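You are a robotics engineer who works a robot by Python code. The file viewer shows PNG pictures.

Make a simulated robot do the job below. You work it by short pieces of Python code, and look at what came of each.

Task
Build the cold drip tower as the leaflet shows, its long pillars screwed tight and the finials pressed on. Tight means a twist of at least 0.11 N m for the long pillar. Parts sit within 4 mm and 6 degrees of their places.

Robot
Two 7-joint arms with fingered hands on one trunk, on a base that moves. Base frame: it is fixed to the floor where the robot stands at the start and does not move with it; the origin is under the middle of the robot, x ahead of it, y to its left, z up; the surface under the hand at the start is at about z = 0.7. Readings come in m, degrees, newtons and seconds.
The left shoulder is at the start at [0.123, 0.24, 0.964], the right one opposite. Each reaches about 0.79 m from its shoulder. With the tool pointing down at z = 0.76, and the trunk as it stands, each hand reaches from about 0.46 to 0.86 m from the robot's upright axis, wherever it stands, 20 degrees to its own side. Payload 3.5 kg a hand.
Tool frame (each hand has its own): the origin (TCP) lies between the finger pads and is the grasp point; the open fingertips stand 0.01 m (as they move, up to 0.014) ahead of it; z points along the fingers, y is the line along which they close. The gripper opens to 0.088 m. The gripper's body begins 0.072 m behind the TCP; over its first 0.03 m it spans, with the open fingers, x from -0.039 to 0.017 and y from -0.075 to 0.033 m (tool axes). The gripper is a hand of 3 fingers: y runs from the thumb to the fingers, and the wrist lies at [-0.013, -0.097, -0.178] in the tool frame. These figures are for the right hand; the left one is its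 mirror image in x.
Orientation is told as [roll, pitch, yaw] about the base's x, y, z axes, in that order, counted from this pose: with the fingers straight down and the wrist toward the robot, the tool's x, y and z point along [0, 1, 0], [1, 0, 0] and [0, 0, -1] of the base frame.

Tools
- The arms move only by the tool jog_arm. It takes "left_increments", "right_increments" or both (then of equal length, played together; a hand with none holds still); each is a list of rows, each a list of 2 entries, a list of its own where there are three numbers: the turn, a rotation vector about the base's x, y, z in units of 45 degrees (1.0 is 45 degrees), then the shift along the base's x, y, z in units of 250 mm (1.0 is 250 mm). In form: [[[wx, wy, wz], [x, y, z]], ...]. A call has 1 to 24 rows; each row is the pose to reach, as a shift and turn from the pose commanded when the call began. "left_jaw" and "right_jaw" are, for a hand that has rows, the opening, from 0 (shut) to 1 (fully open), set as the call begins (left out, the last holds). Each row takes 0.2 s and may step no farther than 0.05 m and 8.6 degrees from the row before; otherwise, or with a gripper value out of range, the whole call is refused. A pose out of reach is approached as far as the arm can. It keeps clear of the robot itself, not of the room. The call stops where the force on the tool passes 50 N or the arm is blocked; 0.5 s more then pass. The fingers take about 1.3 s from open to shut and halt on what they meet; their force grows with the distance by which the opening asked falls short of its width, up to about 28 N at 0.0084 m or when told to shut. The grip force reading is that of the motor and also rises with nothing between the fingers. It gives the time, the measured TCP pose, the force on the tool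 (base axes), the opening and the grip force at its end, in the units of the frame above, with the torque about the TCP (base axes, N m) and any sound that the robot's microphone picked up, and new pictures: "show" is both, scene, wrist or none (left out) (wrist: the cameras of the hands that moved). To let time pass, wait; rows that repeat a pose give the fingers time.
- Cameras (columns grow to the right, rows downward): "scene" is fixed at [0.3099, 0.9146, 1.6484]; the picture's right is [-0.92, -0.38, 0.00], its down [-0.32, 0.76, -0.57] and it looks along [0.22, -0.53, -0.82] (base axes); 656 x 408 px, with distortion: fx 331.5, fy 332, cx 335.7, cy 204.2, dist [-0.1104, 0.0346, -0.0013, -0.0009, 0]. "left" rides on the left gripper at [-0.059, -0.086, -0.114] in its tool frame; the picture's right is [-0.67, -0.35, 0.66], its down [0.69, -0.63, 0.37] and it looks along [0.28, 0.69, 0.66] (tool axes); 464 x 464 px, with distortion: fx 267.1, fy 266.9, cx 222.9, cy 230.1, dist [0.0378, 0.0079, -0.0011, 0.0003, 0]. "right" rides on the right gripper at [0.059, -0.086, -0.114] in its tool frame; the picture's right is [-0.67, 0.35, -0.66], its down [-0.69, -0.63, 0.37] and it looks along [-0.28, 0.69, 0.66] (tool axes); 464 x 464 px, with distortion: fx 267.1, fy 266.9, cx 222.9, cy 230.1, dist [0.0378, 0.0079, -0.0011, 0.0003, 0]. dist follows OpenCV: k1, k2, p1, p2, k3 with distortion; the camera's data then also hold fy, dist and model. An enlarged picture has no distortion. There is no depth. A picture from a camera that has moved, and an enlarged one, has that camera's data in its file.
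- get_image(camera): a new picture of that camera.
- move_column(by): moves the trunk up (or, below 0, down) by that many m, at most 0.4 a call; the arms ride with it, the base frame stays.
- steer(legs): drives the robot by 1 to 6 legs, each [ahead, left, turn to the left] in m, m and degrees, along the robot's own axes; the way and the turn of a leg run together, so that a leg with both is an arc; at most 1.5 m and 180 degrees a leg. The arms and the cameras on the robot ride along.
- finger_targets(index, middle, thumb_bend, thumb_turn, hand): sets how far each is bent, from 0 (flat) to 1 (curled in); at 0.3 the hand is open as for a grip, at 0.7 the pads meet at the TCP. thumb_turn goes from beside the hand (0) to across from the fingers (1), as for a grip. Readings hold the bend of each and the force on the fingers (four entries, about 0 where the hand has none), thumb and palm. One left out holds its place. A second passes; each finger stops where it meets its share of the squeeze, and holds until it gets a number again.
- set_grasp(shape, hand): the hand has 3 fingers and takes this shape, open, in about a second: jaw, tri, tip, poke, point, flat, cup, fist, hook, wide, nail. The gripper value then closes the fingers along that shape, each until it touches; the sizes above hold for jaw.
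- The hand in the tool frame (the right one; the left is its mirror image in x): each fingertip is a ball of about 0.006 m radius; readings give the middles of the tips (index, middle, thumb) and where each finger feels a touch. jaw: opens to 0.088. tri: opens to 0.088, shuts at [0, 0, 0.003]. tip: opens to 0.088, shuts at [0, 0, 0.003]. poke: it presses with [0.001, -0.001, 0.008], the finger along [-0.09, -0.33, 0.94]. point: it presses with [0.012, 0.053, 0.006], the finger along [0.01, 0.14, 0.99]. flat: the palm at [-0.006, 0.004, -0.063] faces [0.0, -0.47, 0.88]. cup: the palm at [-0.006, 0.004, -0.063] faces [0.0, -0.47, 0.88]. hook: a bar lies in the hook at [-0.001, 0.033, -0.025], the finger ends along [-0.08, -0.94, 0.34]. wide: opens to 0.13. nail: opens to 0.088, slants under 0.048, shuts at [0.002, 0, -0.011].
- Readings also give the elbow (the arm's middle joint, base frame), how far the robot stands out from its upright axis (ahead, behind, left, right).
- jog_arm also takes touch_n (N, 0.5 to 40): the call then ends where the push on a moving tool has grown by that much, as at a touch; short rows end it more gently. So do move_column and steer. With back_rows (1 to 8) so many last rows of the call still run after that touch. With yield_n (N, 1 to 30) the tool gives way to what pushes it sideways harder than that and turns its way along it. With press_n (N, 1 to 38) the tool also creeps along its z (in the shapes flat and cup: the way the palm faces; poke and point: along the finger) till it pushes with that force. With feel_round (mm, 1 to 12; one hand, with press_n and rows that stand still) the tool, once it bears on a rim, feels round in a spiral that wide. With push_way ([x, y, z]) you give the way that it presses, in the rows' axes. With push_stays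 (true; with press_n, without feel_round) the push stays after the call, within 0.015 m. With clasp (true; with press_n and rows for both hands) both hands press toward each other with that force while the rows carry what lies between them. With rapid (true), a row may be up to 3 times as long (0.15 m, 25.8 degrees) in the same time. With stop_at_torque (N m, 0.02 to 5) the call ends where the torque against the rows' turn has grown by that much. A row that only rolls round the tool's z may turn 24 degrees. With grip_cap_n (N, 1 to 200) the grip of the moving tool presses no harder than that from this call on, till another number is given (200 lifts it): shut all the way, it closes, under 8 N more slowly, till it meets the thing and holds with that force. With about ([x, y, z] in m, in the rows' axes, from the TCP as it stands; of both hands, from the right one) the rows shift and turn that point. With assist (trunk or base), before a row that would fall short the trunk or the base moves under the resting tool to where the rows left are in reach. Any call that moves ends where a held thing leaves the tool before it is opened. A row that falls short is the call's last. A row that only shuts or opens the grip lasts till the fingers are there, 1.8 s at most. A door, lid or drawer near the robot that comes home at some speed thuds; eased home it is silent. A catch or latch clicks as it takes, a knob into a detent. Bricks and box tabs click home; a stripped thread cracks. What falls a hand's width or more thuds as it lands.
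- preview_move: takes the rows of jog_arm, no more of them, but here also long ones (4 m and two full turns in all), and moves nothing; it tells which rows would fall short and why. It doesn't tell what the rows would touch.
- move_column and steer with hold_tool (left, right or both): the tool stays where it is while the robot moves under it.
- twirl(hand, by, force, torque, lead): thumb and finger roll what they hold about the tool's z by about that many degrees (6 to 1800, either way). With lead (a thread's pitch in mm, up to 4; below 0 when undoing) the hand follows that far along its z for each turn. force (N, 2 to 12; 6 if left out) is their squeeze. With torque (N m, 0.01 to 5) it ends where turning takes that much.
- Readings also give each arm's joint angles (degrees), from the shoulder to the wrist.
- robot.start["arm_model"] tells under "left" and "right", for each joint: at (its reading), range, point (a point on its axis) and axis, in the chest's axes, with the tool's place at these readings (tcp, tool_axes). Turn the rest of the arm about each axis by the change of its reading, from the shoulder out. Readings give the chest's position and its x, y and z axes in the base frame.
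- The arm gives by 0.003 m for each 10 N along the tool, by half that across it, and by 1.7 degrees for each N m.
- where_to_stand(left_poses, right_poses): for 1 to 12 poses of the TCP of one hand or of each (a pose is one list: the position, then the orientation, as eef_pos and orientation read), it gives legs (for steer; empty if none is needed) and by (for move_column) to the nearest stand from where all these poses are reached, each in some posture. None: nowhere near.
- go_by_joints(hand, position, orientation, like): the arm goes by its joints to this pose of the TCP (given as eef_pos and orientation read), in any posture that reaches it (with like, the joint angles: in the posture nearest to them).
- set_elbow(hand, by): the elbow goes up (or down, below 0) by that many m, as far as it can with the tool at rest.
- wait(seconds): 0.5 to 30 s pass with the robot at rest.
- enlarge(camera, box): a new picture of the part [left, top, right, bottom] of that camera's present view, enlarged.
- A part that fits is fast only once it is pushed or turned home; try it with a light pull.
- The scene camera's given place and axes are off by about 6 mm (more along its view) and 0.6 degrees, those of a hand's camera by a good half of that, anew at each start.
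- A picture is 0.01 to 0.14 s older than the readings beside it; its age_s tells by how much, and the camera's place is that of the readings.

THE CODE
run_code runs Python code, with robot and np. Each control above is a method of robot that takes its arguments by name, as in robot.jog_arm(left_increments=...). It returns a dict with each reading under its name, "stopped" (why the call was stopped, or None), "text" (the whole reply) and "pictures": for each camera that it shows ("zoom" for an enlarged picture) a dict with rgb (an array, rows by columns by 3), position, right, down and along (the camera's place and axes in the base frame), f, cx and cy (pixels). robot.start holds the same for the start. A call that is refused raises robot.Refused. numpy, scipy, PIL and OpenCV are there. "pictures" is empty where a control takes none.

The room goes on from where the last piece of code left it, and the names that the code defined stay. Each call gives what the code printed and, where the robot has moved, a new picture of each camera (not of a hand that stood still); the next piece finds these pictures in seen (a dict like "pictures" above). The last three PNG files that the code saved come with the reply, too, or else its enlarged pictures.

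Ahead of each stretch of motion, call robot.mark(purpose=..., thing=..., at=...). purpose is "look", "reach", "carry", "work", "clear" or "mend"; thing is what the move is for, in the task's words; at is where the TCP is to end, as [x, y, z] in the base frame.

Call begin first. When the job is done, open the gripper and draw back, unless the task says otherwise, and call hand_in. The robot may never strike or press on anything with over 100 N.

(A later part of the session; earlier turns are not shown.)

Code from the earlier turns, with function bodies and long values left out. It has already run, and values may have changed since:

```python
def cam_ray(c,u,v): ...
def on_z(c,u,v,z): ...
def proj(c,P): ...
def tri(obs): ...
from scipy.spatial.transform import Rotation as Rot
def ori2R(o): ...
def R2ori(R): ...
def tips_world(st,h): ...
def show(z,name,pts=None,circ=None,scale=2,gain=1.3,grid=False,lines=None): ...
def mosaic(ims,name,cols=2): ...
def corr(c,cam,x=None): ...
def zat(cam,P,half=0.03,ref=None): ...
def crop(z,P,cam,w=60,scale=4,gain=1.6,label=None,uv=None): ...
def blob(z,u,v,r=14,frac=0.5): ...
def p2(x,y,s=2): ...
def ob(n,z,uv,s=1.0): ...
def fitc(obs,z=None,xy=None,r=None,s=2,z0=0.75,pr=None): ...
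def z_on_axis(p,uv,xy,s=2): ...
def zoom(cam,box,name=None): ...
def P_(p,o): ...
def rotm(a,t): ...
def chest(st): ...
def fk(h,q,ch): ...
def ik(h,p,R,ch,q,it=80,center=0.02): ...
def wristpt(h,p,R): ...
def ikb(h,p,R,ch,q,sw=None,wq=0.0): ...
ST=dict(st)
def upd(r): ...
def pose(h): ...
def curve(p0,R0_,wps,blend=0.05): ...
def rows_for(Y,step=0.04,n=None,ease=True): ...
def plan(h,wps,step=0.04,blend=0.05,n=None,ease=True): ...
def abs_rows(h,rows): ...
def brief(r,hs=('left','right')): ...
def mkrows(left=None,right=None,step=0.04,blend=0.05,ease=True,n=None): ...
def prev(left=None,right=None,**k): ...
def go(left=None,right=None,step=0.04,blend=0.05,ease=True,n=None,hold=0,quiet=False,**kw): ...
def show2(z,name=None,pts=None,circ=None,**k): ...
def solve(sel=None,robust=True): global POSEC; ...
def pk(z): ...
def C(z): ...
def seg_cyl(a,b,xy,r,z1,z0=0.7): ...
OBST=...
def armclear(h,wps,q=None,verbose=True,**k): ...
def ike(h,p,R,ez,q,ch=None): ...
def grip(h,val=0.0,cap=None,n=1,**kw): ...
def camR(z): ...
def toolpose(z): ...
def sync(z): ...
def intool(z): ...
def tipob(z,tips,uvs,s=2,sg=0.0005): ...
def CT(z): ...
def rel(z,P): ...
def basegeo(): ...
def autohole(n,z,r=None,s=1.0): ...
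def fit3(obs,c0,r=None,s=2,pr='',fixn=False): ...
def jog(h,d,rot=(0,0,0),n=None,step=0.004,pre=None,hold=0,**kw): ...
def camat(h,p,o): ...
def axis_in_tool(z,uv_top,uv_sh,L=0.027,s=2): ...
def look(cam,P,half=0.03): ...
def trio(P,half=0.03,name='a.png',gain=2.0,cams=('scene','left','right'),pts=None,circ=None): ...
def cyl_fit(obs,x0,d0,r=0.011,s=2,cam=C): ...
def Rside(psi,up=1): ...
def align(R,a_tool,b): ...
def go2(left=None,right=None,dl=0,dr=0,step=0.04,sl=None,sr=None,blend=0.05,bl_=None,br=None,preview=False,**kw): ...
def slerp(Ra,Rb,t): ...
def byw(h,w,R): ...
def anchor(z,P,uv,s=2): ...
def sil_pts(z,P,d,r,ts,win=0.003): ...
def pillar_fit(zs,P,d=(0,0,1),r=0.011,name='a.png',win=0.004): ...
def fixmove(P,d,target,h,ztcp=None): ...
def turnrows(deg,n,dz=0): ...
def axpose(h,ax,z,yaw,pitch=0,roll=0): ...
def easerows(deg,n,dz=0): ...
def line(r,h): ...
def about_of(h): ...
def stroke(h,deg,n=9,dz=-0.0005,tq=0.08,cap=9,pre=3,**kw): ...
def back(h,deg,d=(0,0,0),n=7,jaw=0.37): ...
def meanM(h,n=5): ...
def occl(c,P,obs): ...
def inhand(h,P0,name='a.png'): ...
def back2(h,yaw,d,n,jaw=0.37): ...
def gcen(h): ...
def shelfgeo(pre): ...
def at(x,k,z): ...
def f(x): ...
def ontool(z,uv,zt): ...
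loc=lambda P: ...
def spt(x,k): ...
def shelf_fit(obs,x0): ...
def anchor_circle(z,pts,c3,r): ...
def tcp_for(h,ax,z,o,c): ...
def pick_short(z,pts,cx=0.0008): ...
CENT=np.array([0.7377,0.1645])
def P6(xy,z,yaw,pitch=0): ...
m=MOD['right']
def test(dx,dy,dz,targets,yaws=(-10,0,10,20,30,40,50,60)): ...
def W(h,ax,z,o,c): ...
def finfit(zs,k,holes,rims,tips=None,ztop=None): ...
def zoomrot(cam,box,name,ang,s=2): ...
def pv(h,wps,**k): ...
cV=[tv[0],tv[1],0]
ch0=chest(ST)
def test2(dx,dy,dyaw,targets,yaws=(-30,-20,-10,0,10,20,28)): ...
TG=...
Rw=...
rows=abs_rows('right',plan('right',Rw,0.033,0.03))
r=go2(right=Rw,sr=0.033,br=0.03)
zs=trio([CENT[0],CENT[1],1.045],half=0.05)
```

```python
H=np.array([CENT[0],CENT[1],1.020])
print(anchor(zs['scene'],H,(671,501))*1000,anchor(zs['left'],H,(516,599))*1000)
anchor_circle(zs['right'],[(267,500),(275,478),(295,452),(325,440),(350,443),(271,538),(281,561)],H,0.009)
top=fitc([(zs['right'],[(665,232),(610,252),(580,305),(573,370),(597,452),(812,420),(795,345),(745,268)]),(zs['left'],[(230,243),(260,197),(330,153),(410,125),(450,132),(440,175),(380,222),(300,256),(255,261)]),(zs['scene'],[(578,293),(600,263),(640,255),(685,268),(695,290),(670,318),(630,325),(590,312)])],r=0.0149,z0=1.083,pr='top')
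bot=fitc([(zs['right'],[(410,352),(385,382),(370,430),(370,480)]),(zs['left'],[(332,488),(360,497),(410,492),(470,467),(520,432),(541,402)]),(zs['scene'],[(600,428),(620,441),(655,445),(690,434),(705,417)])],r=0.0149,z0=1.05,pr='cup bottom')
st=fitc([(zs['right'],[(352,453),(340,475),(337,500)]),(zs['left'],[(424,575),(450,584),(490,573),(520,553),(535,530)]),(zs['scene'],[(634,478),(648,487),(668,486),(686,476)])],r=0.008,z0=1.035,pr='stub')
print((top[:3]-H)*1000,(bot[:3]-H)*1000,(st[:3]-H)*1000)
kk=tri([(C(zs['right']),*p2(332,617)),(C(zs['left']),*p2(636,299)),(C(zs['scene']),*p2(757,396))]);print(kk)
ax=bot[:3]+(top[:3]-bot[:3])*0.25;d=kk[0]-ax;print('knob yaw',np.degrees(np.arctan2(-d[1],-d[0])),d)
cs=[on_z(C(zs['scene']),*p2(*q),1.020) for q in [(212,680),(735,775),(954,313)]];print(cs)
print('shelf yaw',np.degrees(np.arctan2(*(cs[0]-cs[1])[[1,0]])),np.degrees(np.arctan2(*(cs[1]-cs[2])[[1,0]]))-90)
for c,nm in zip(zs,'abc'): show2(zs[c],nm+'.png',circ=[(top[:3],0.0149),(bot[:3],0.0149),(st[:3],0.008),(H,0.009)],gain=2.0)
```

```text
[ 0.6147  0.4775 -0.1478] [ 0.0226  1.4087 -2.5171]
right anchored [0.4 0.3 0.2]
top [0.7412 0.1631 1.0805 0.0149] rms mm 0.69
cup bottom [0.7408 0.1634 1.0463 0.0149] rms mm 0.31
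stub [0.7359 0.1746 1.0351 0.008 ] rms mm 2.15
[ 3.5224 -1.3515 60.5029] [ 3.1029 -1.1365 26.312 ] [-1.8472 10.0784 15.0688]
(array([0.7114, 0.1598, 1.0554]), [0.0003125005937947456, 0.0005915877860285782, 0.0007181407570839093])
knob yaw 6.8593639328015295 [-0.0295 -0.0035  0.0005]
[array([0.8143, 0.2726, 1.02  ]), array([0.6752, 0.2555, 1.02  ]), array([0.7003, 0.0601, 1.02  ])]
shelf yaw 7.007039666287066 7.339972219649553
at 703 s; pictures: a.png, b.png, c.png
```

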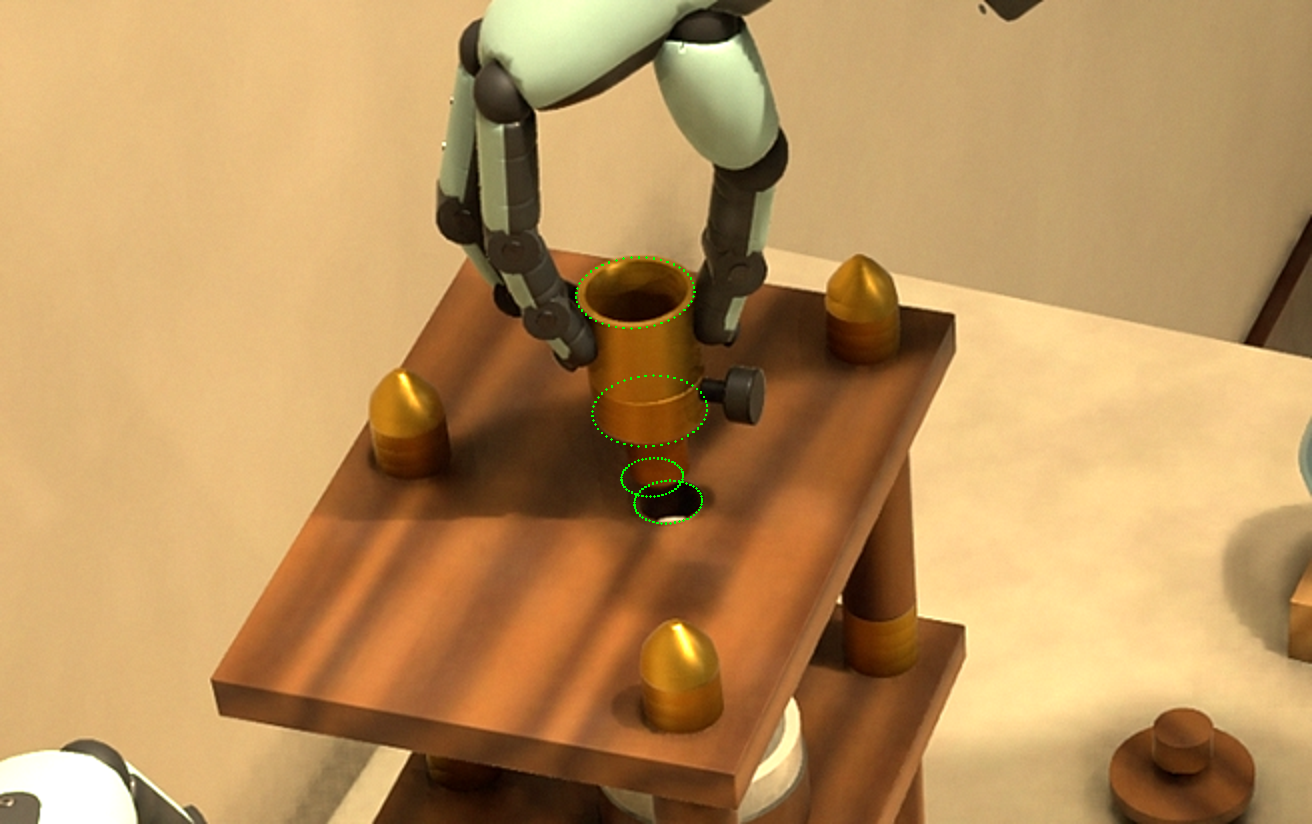

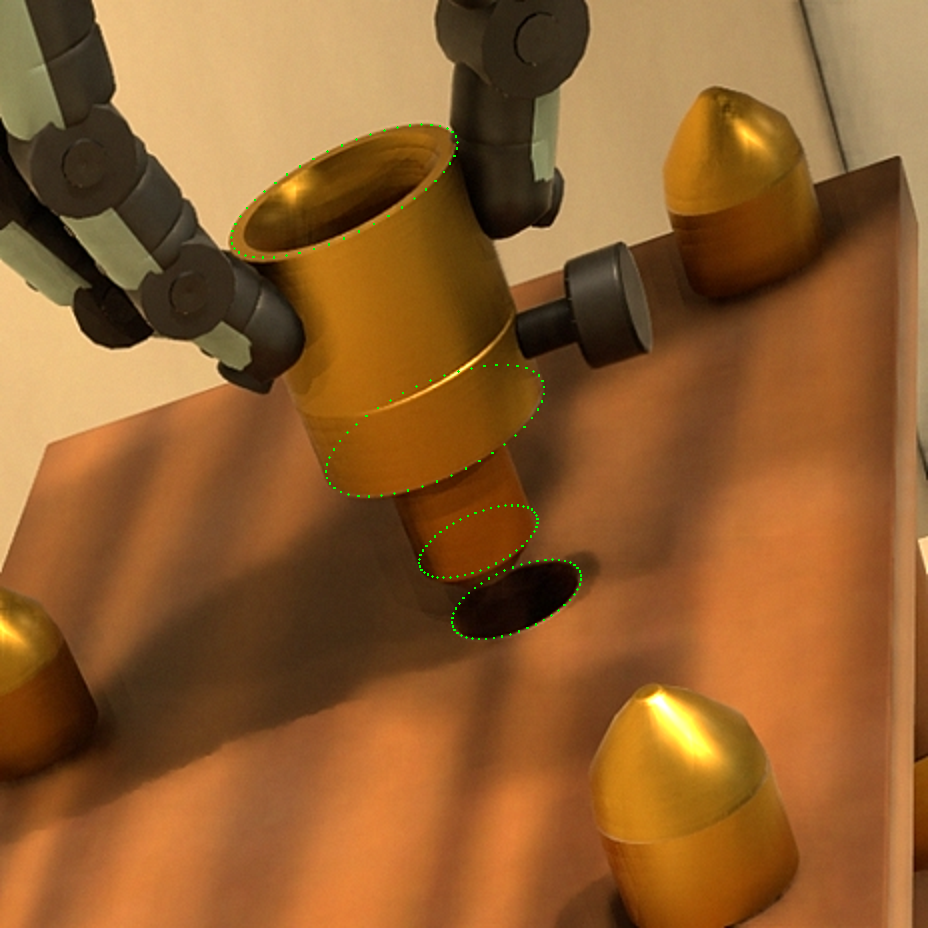

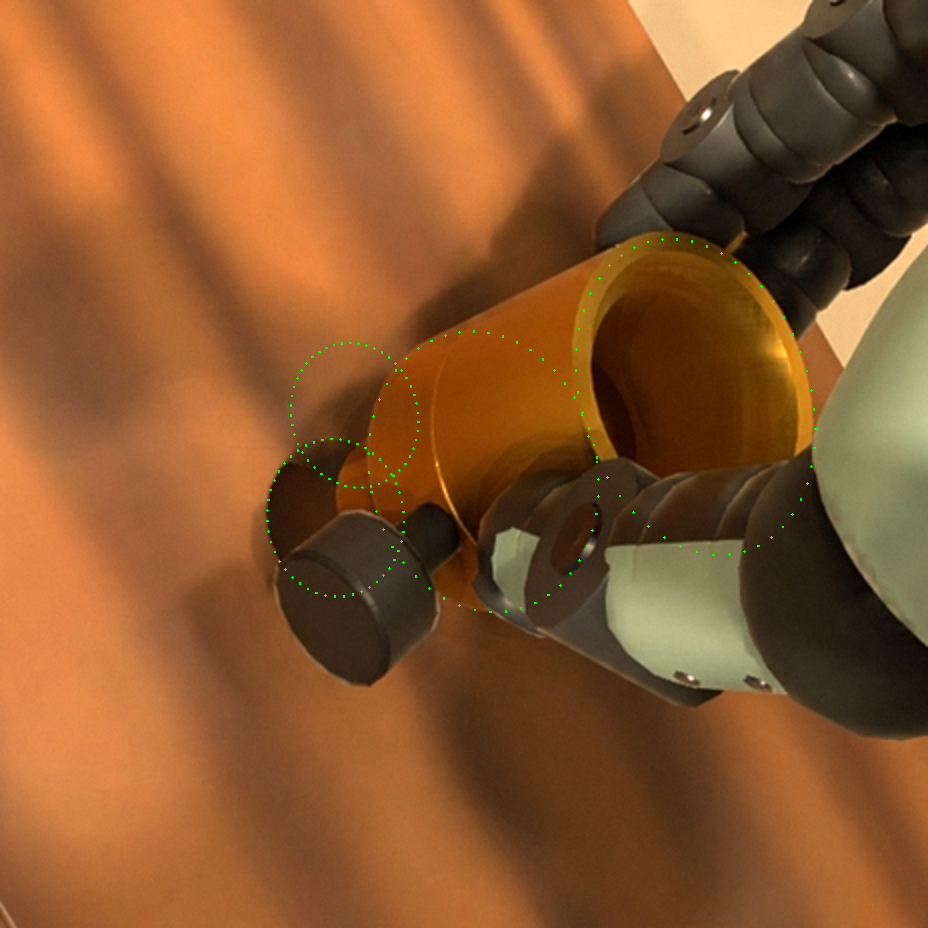

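```python
r=jog('right',[-0.0030,0.0010,-0.030],step=0.003,pre=0.2,touch_n=3,hold=2)
zs=trio([CENT[0],CENT[1],1.04],half=0.05,cams=('left','right'))
```

```text
t 705.6 stopped: stopped in row 12 (right hand): the force on the tool changed by as much as was asked; the commanded pose now lies on the row's line, as far along as the tool got
  right [0.738, 0.1695, 1.0499] [0.0, -0.1, 28.1] F [0.8, -0.1, -0.8] M [0.01, 0.02, 0.0] open 0.0195 gf 12.1
     q [115.2, 40.2, -99.7, 70.3, -93.8, 53.3, -165.8] elb [0.4472, -0.0842, 1.2675] ff [10.4, 3.7, 0.1, 0.0, 13.0, 0.0]
  > right joints allow a turn about the tool's z of: [90.0, 0.0]
  > stopped in row 12 (right hand): the force on the tool changed by as much as was asked; the commanded pose now lies on the row's line, as far along as the tool got
at 706 s; pictures: scene, right, a.png, b.png
```

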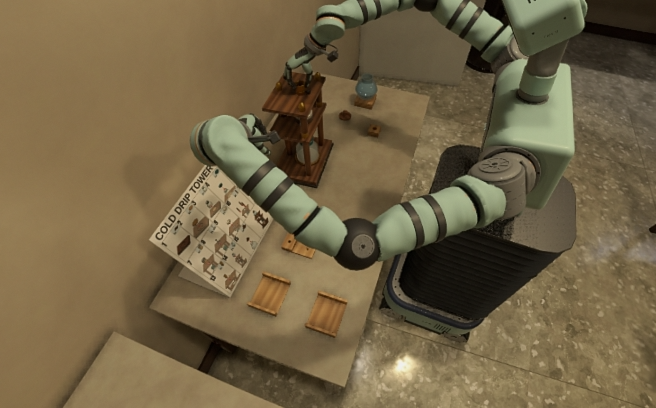

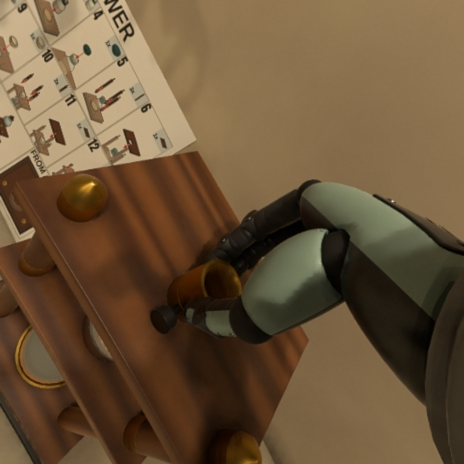

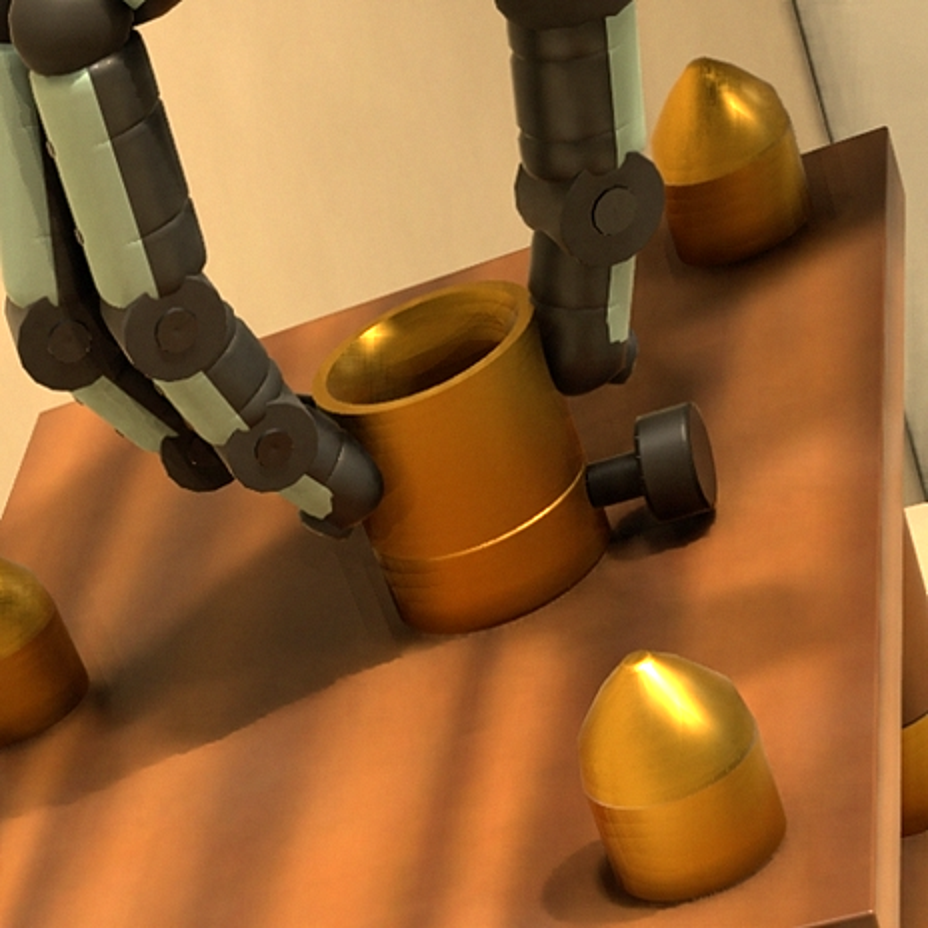

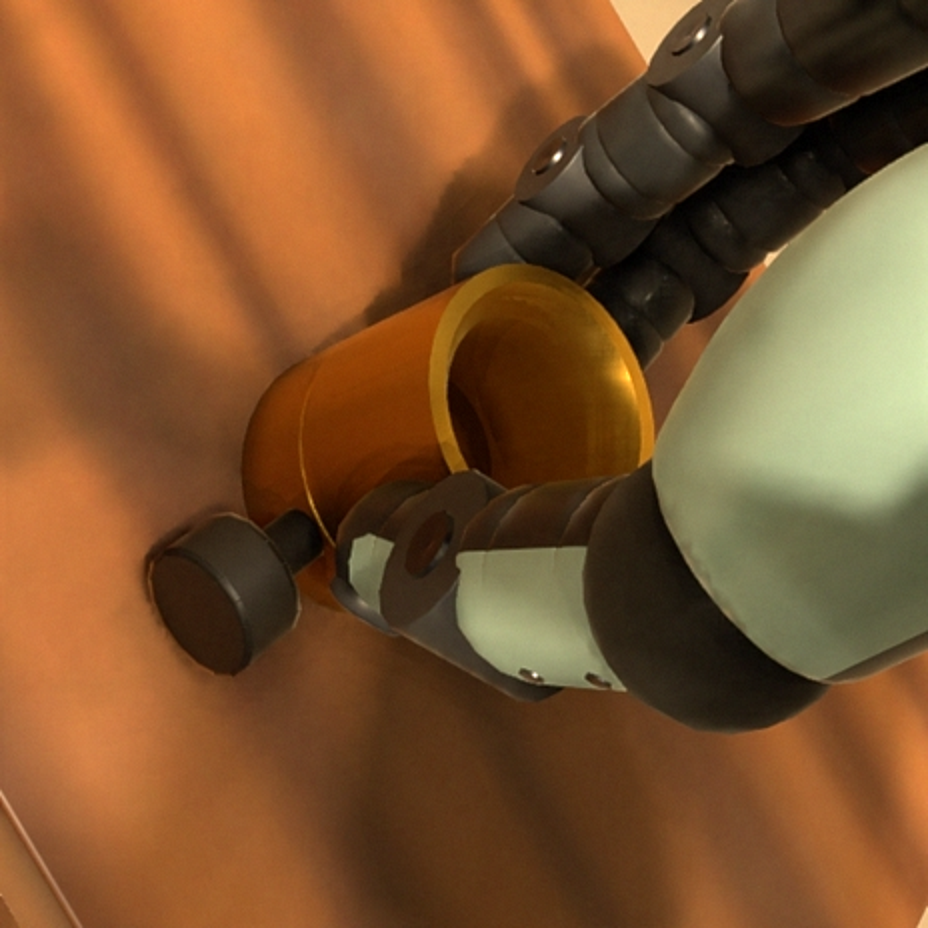

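```python
G=np.array([0.654,-0.259])
zg=trio([G[0],G[1],0.78],half=0.085,cams=('scene','left'),circ=[([G[0],G[1],0.832],0.0255),([G[0],G[1],0.812],0.0255),([G[0],G[1],0.775],0.049)])
```

```text
at 706 s; pictures: a.png, b.png
```

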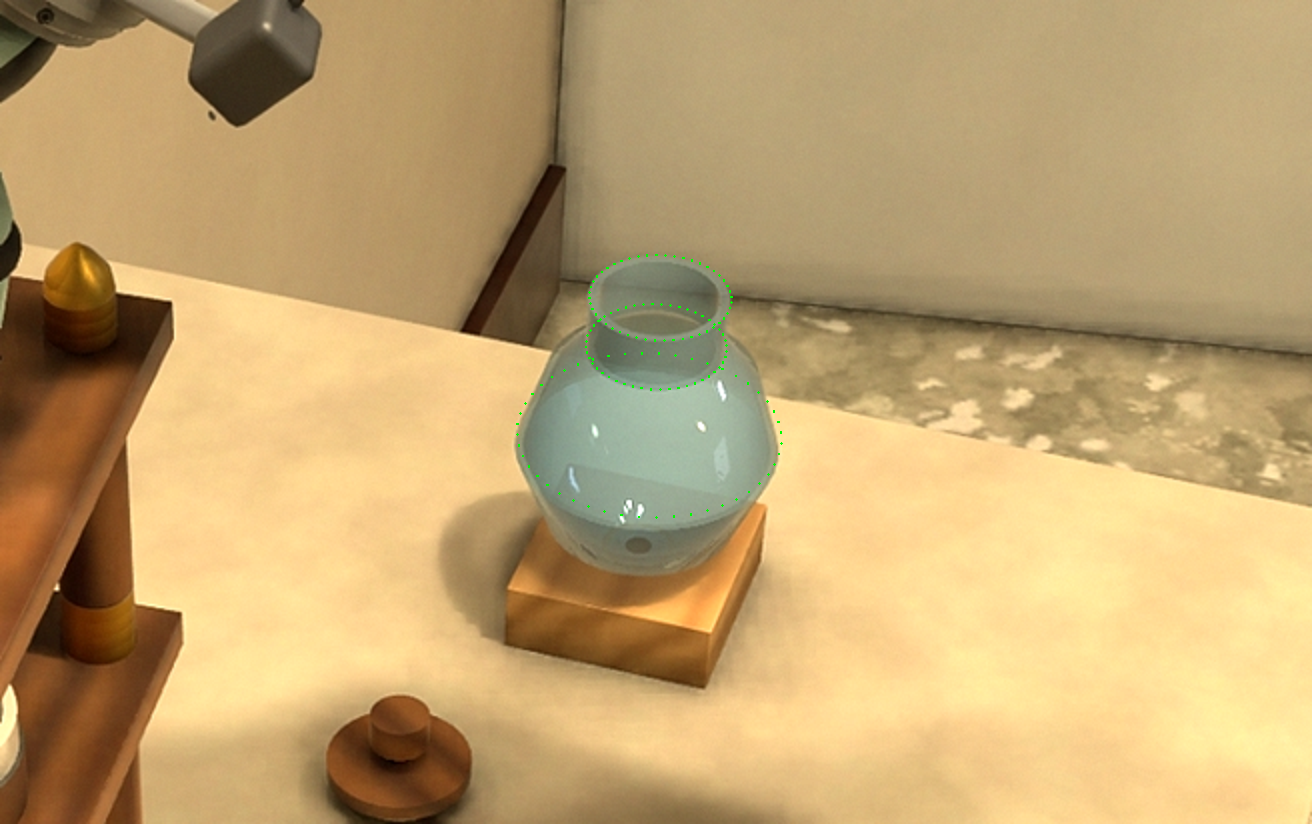

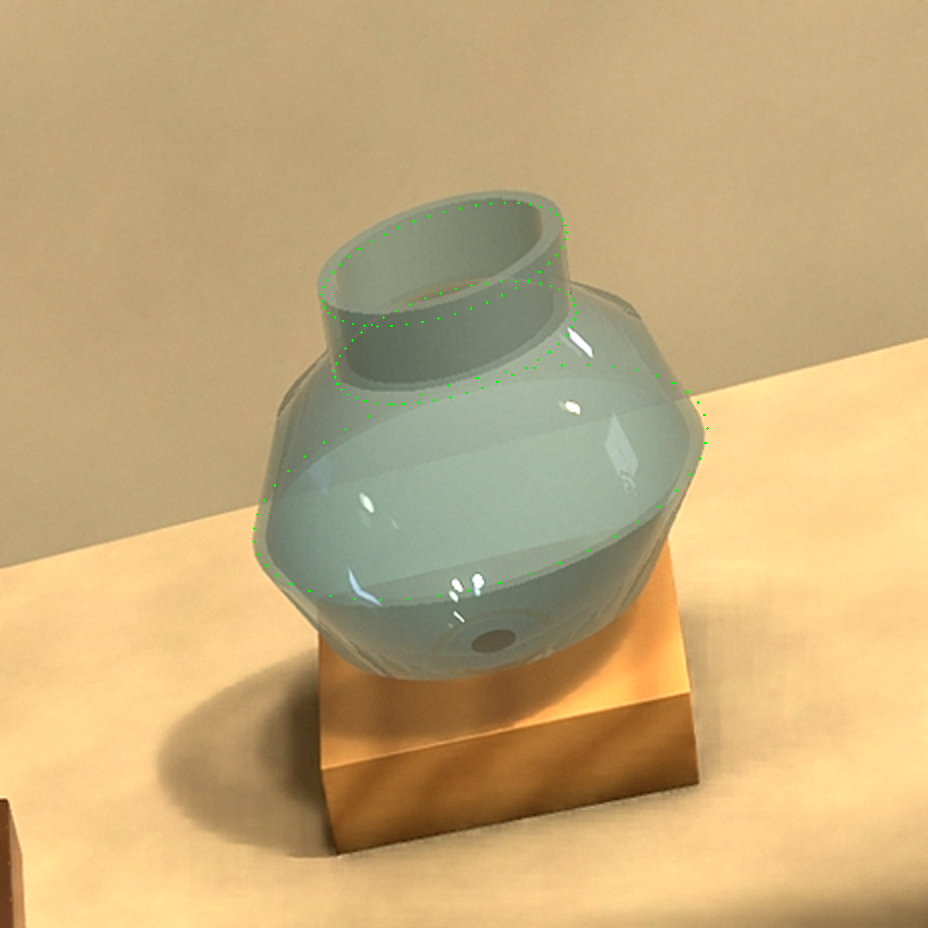

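```python
OBST['valve']=(CENT,0.016,1.055)
robot.mark(purpose='clear',thing='valve',at=[0.738,0.1695,1.09])
r=jog('right',[0,0,-0.001],n=2,right_jaw=0.068/0.088)
p,R=pose('right');cG=[-0.002,-0.001,0]
Rw=[([p[0],p[1],1.098],[0,0,27]),([0.68,0.0,1.085],[0,0,14]),W('right',G+[0,0.03],0.92,[0,0,-3],cG),W('right',G,0.885,[0,0,-4],cG),W('right',G,0.858,[0,0,-4],cG)]
armclear('right',Rw);r=go2(right=Rw,sr=0.04,br=0.028,preview=True)
rows=abs_rows('right',plan('right',Rw,0.04,0.028));print(np.array([a for a,b in rows]).round(3))
if 'every row' in r['text']:
    robot.mark(purpose='reach',thing='water globe',at=[G[0],G[1],0.824])
    r=go2(right=Rw,sr=0.04,br=0.028)
    zs=trio([G[0],G[1],0.825],half=0.055,circ=[([G[0],G[1],0.832],0.0255)])
```

```text
t 707.2 stopped: None
  right [0.7379, 0.1691, 1.0491] [0.0, -0.1, 28.1] F [-0.2, -0.3, 0.3] M [-0.03, -0.02, -0.01] open 0.0694 gf 0.2
     q [115.1, 40.0, -99.7, 70.0, -93.8, 53.3, -166.0] elb [0.4417, -0.0827, 1.2667] ff [0.1, 0.1, 0.0, 0.0, 0.1, 0.1]
  > right joints allow a turn about the tool's z of: [90.0, 0.0]
right end q [  90.   82. -115.   85. -107.   23. -143.] elbow [ 0.324 -0.287  1.201] err 0.0 close: {}
17 every row is in reach
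right fingertips at the last pose, as now bent (base frame): [[0.694, -0.256, 0.855], [0.694, -0.271, 0.855], [0.614, -0.255, 0.855]]
[[ 0.738  0.169  1.069]
 [ 0.732  0.152  1.096]
 [ 0.72   0.118  1.094]
 [ 0.709  0.083  1.091]
 [ 0.697  0.049  1.089]
 [ 0.685  0.014  1.085]
 [ 0.678 -0.018  1.072]
 [ 0.675 -0.048  1.05 ]
 [ 0.672 -0.077  1.029]
 [ 0.668 -0.107  1.007]
 [ 0.665 -0.136  0.986]
 [ 0.662 -0.166  0.965]
 [ 0.659 -0.195  0.943]
 [ 0.656 -0.224  0.921]
 [ 0.655 -0.249  0.894]
 [ 0.655 -0.257  0.871]
 [ 0.655 -0.257  0.858]]
t 711.4 stopped: None
  right [0.6566, -0.258, 0.8589] [-0.1, 0.0, -3.8] F [-0.1, -0.9, -0.2] M [-0.02, 0.0, -0.05] open 0.0694 gf 0.1
     q [91.3, 83.1, -115.5, 86.5, -108.5, 22.8, -142.5] elb [0.3207, -0.2893, 1.2011] ff [0.0, 0.1, 0.0, 0.1, 0.0, 0.0]
  > right joints allow a turn about the tool's z of: [130.0, 0.0]
at 711 s; pictures: scene, right, a.png, b.png, c.png
```

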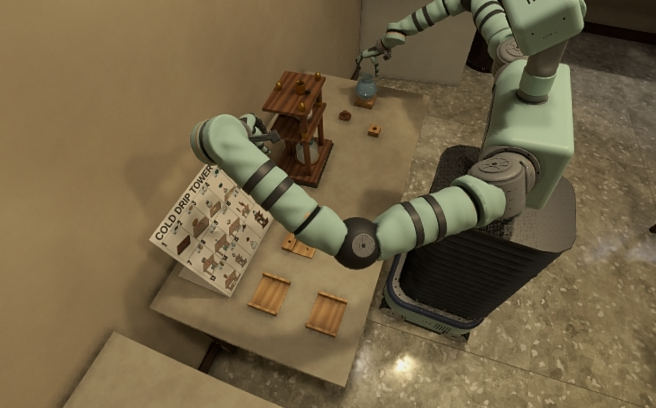

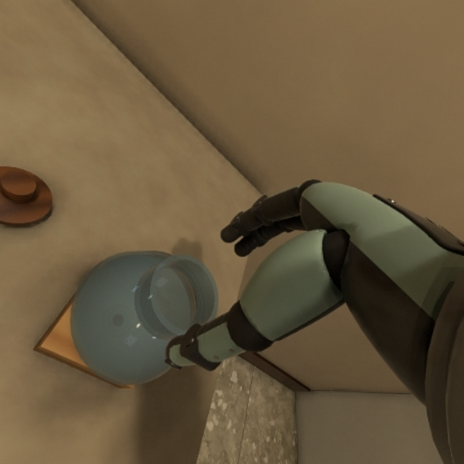

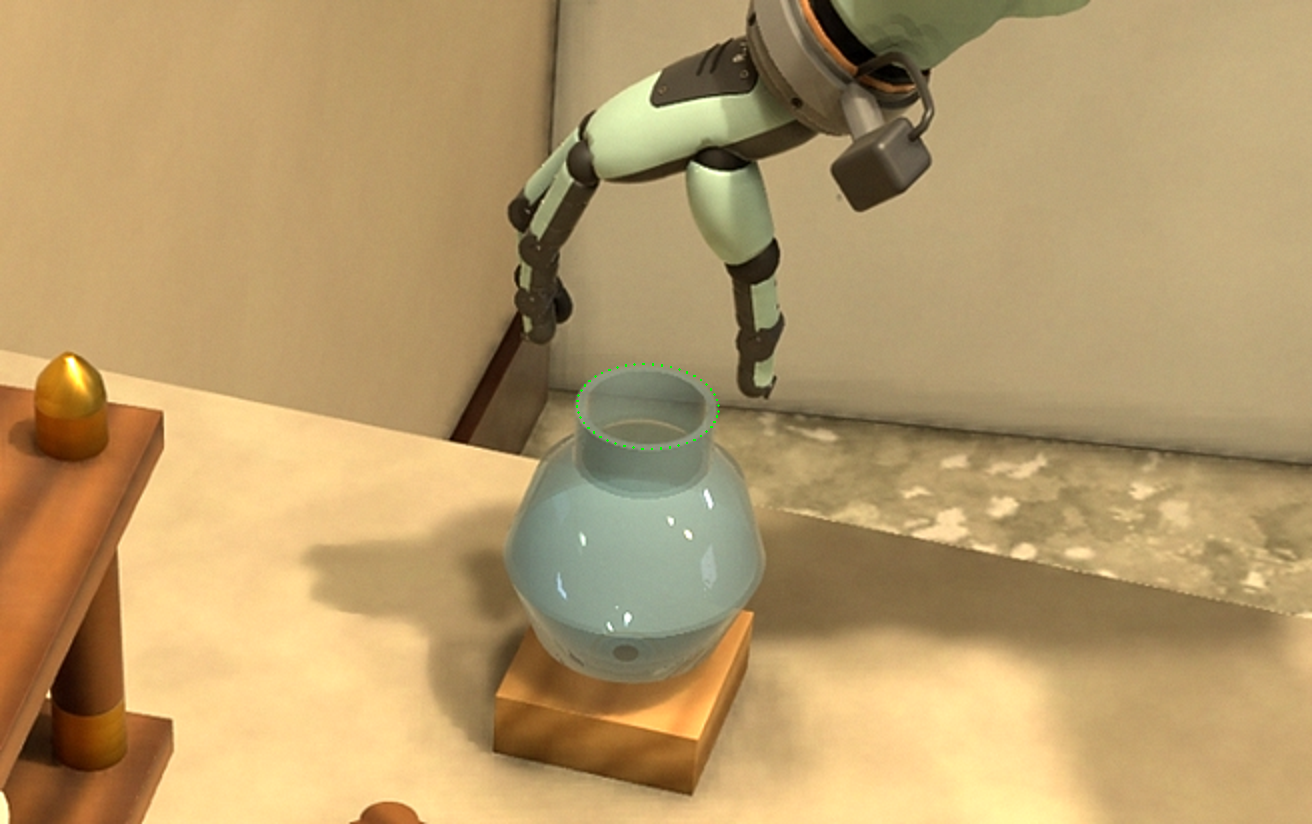

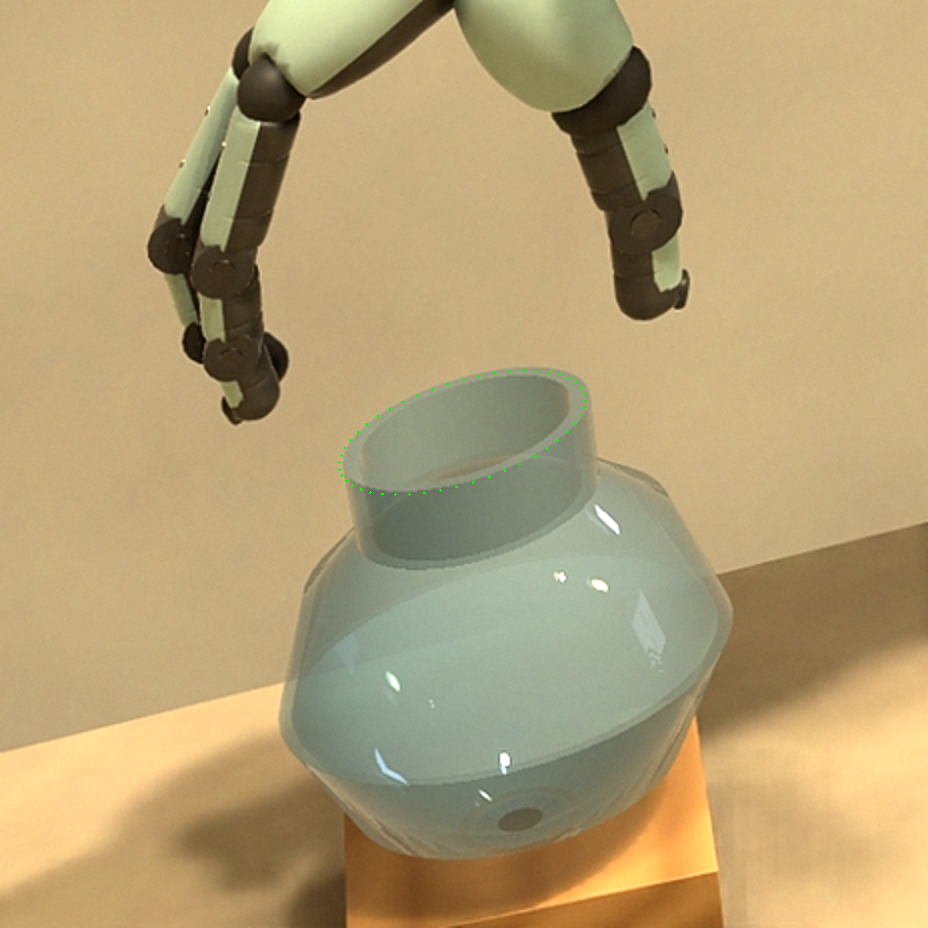

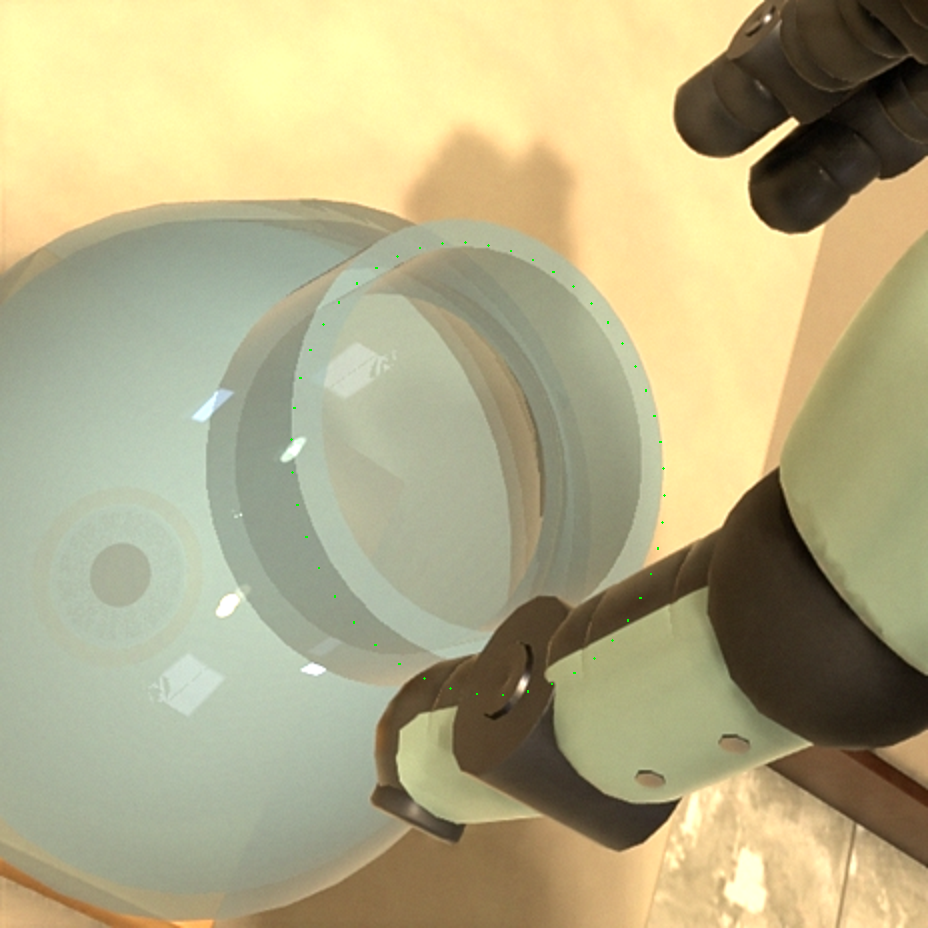

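```python
rimR=[(460,219),(400,230),(345,268),(305,335),(292,410),(305,500),(345,580),(400,637),(640,565),(663,470),(650,380),(600,290),(530,235)]
rimL=[(343,465),(370,420),(440,384),(530,366),(578,373),(591,397),(565,440),(490,477),(400,493),(355,484)]
rimS=[(576,405),(595,375),(648,365),(700,378),(718,408),(695,440),(648,450),(598,438)]
for zz in (0.830,0.832,0.834): x=fitc([(zs['right'],rimR)],z=zz,pr='R');print('   tool',rel(zs['right'],x))
xa=fitc([(zs['right'],rimR),(zs['left'],rimL),(zs['scene'],rimS)],z0=0.832,pr='all')
x=fitc([(zs['scene'],rimS)],z=0.832,pr='S');x=fitc([(zs['left'],rimL)],z=0.832,pr='L')
x=fitc([(zs['right'],rimR)],z=0.832)
xn=fitc([(zs['right'],[(285,300),(240,345),(212,410),(208,490),(235,580),(290,648),(350,680)])],r=x[3],z0=0.812,pr='neck base')
# fingertips seen from the left: relative heights
print(ST['right_fingertips'])
p,R=pose('right');tp=[p+R@np.array(t) for t in ST['right_fingertips']]
show2(zs['left'],'a.png',pts=tp,circ=[(x[:3],x[3])],gain=2.0)
```

```text
R [ 0.6578 -0.2584  0.83    0.0259] rms mm 0.13
   tool [-0.0002  0.0005  0.0276]
R [ 0.6567 -0.2575  0.832   0.0256] rms mm 0.13
   tool [ 0.0007 -0.0007  0.0256]
R [ 0.6555 -0.2565  0.834   0.0252] rms mm 0.13
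   tool [ 0.0015 -0.0019  0.0236]
all [ 0.654  -0.2567  0.8337  0.0257] rms mm 1.04
S [ 0.6542 -0.2587  0.832   0.0259] rms mm 0.38
L [ 0.6529 -0.2599  0.832   0.0262] rms mm 0.30
neck base [ 0.6567 -0.2578  0.8111  0.0256] rms mm 0.08
[[0.005, 0.0395, 0.0035], [-0.0095, 0.0399, 0.0026], [0.0001, -0.0405, 0.0037]]
at 711 s; pictures: a.png
```

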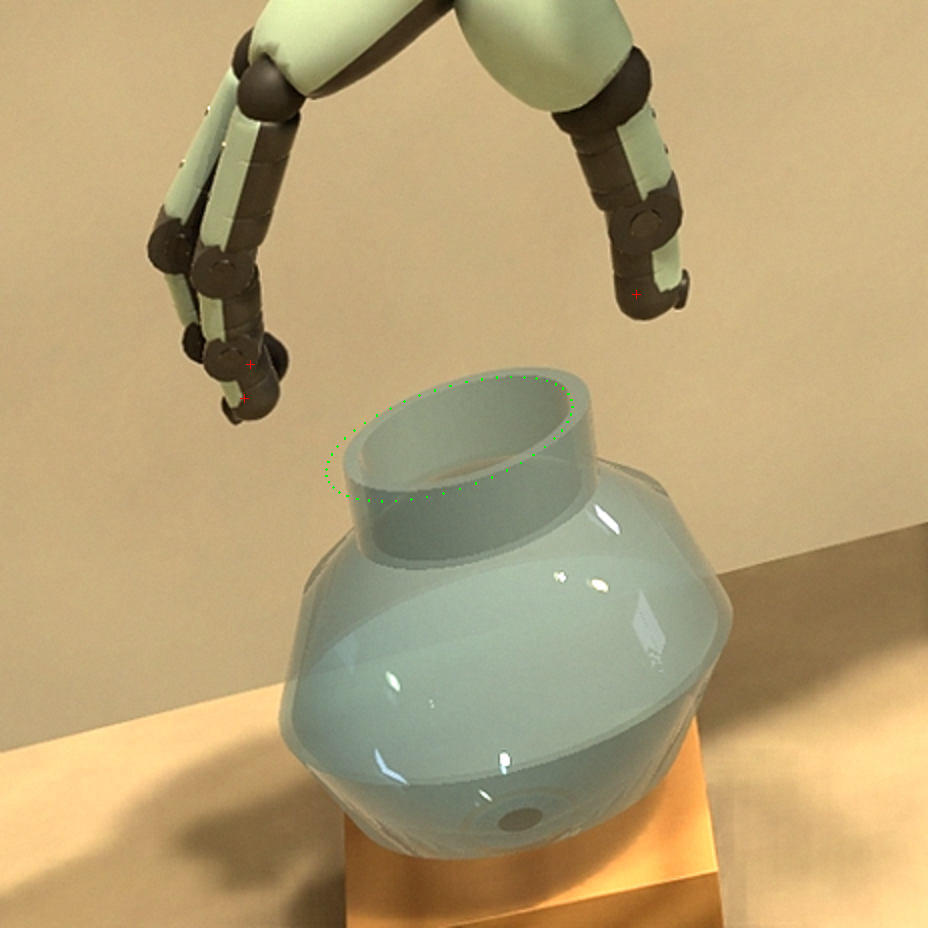

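```python
p,R=pose('right');d=R@np.array([0.0018,-0.0002,0])
r=jog('right',[d[0],d[1],-0.0335],step=0.008,pre=0.3)
r=grip('right',0.0,cap=20);c=gcen('right');print(r['right_touch'])
zs=trio([G[0],G[1],0.82],half=0.055,cams=('left','right'))
```

```text
t 712.7 stopped: None
  right [0.6544, -0.2557, 0.8255] [0.0, 0.0, -3.8] F [0.1, 0.5, -0.6] M [0.0, 0.01, 0.01] open 0.0694 gf 0.1
     q [86.2, 80.1, -114.0, 84.2, -114.7, 19.6, -134.9] elb [0.3324, -0.2847, 1.1866] ff [0.0, 0.0, 0.1, 0.0, 0.0, 0.0]
  > right joints allow a turn about the tool's z of: [130.0, 0.0]
t 714.8 stopped: None
  right [0.6564, -0.2559, 0.8254] [-0.1, 0.0, -3.8] F [0.3, -0.2, 0.5] M [-0.06, 0.01, 0.0] open 0.0405 gf 19.9
     q [86.1, 80.1, -113.9, 84.2, -114.9, 19.6, -134.7] elb [0.3324, -0.2847, 1.1866] ff [12.9, 7.0, 0.0, 0.0, 19.2, 0.1]
  > right joints allow a turn about the tool's z of: [130.0, 0.0]
   tips [[0.0047, 0.024, 0.0029], [-0.0088, 0.0241, 0.0031], [0.0002, -0.0317, 0.0035]]
grip centre mm [-2.3 -3.5] thumb x 0.2 r 28.3
[[0.0051, 0.0207, 0.0035], [-0.0084, 0.0202, 0.0037], [0.0003, -0.0288, 0.0034]]
at 715 s; pictures: scene, right, a.png, b.png
```

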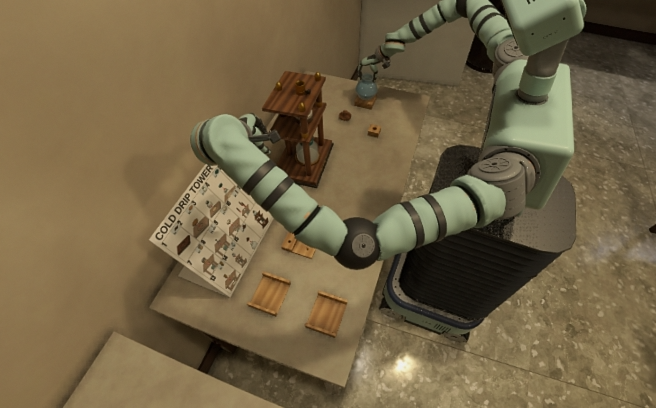

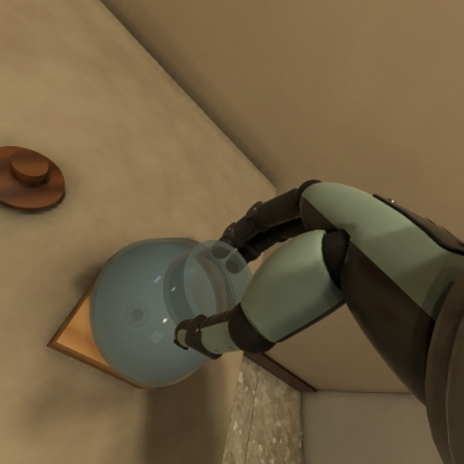

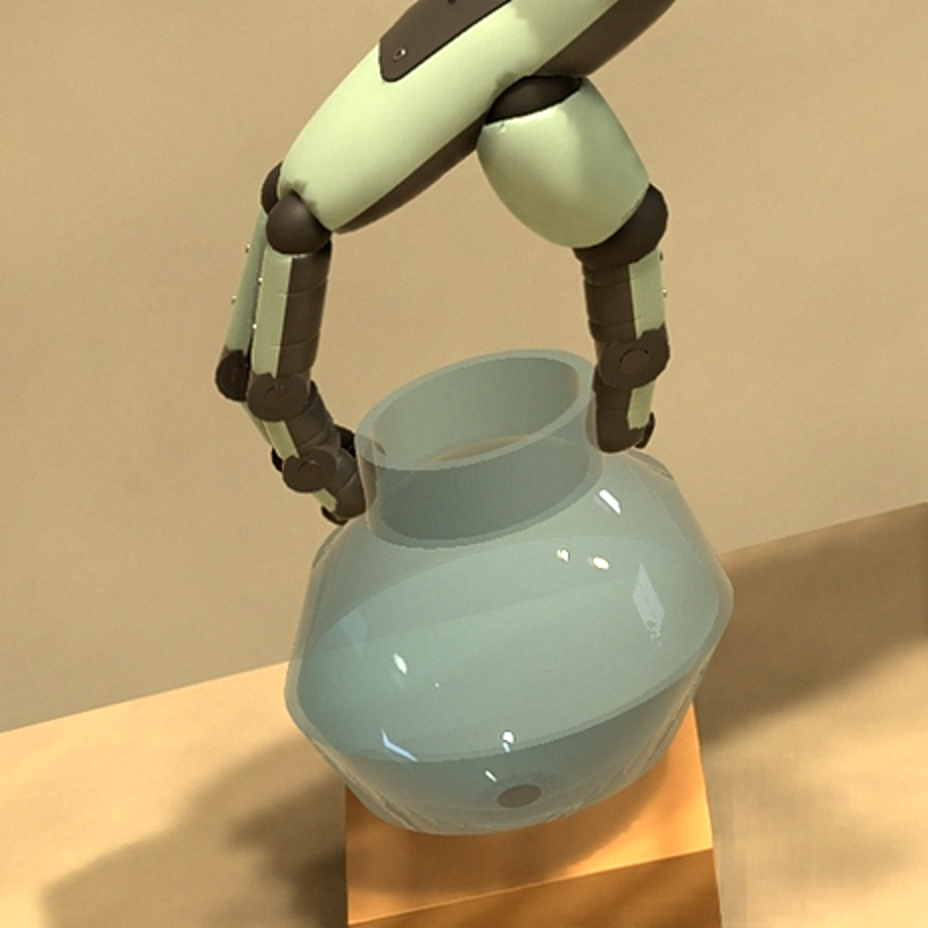

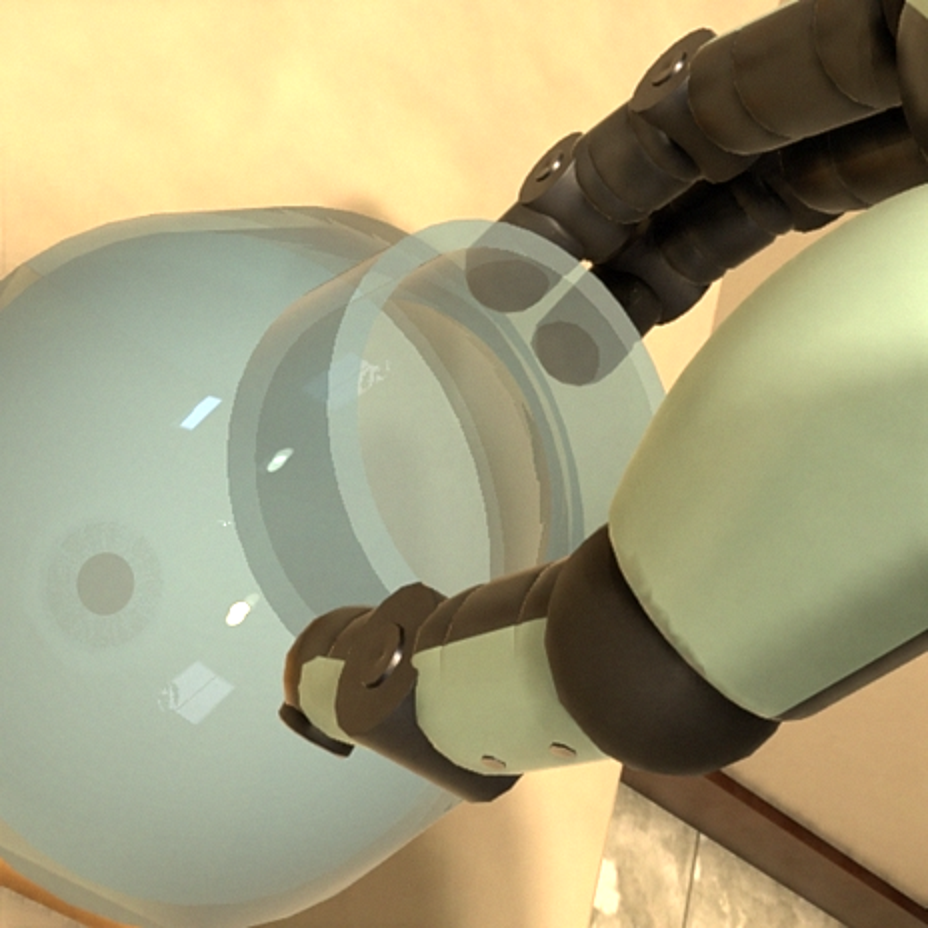

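```python
robot.mark(purpose='carry',thing='water globe',at=[CENT[0],CENT[1],1.145])
rows=[[[0,0,0],[0,0,z/.25]] for z in (0.002,0.006,0.013,0.022,0.031,0.038,0.042,0.042,0.042)]
r=upd(robot.jog_arm(right_increments=rows));brief(r,['right']);print(r['right_mean force'],r['right_touch'])
zs=trio([G[0],G[1],0.81],half=0.085,cams=('scene','left'))
zs['right']=zat('right',[G[0],G[1],0.85],0.06);show2(zs['right'],'c.png',gain=2.0)
```

```text
t 716.7 stopped: None
  right [0.6533, -0.2561, 0.8666] [-0.1, 0.0, -3.8] F [-0.1, -0.3, -2.1] M [0.0, -0.01, 0.02] open 0.0401 gf 20.0
     q [92.2, 84.3, -114.7, 88.0, -109.0, 24.6, -143.3] elb [0.3158, -0.2902, 1.2093] ff [12.8, 7.1, 0.0, 0.1, 19.4, 0.0]
  > right joints allow a turn about the tool's z of: [140.0, 0.0]
[0.14, 0.27, -1.91] [[0.005, 0.0209, 0.0027], [-0.0071, 0.0208, 0.0035], [0.0, -0.0292, 0.003]]
at 717 s; pictures: scene, right, a.png, b.png, c.png
```

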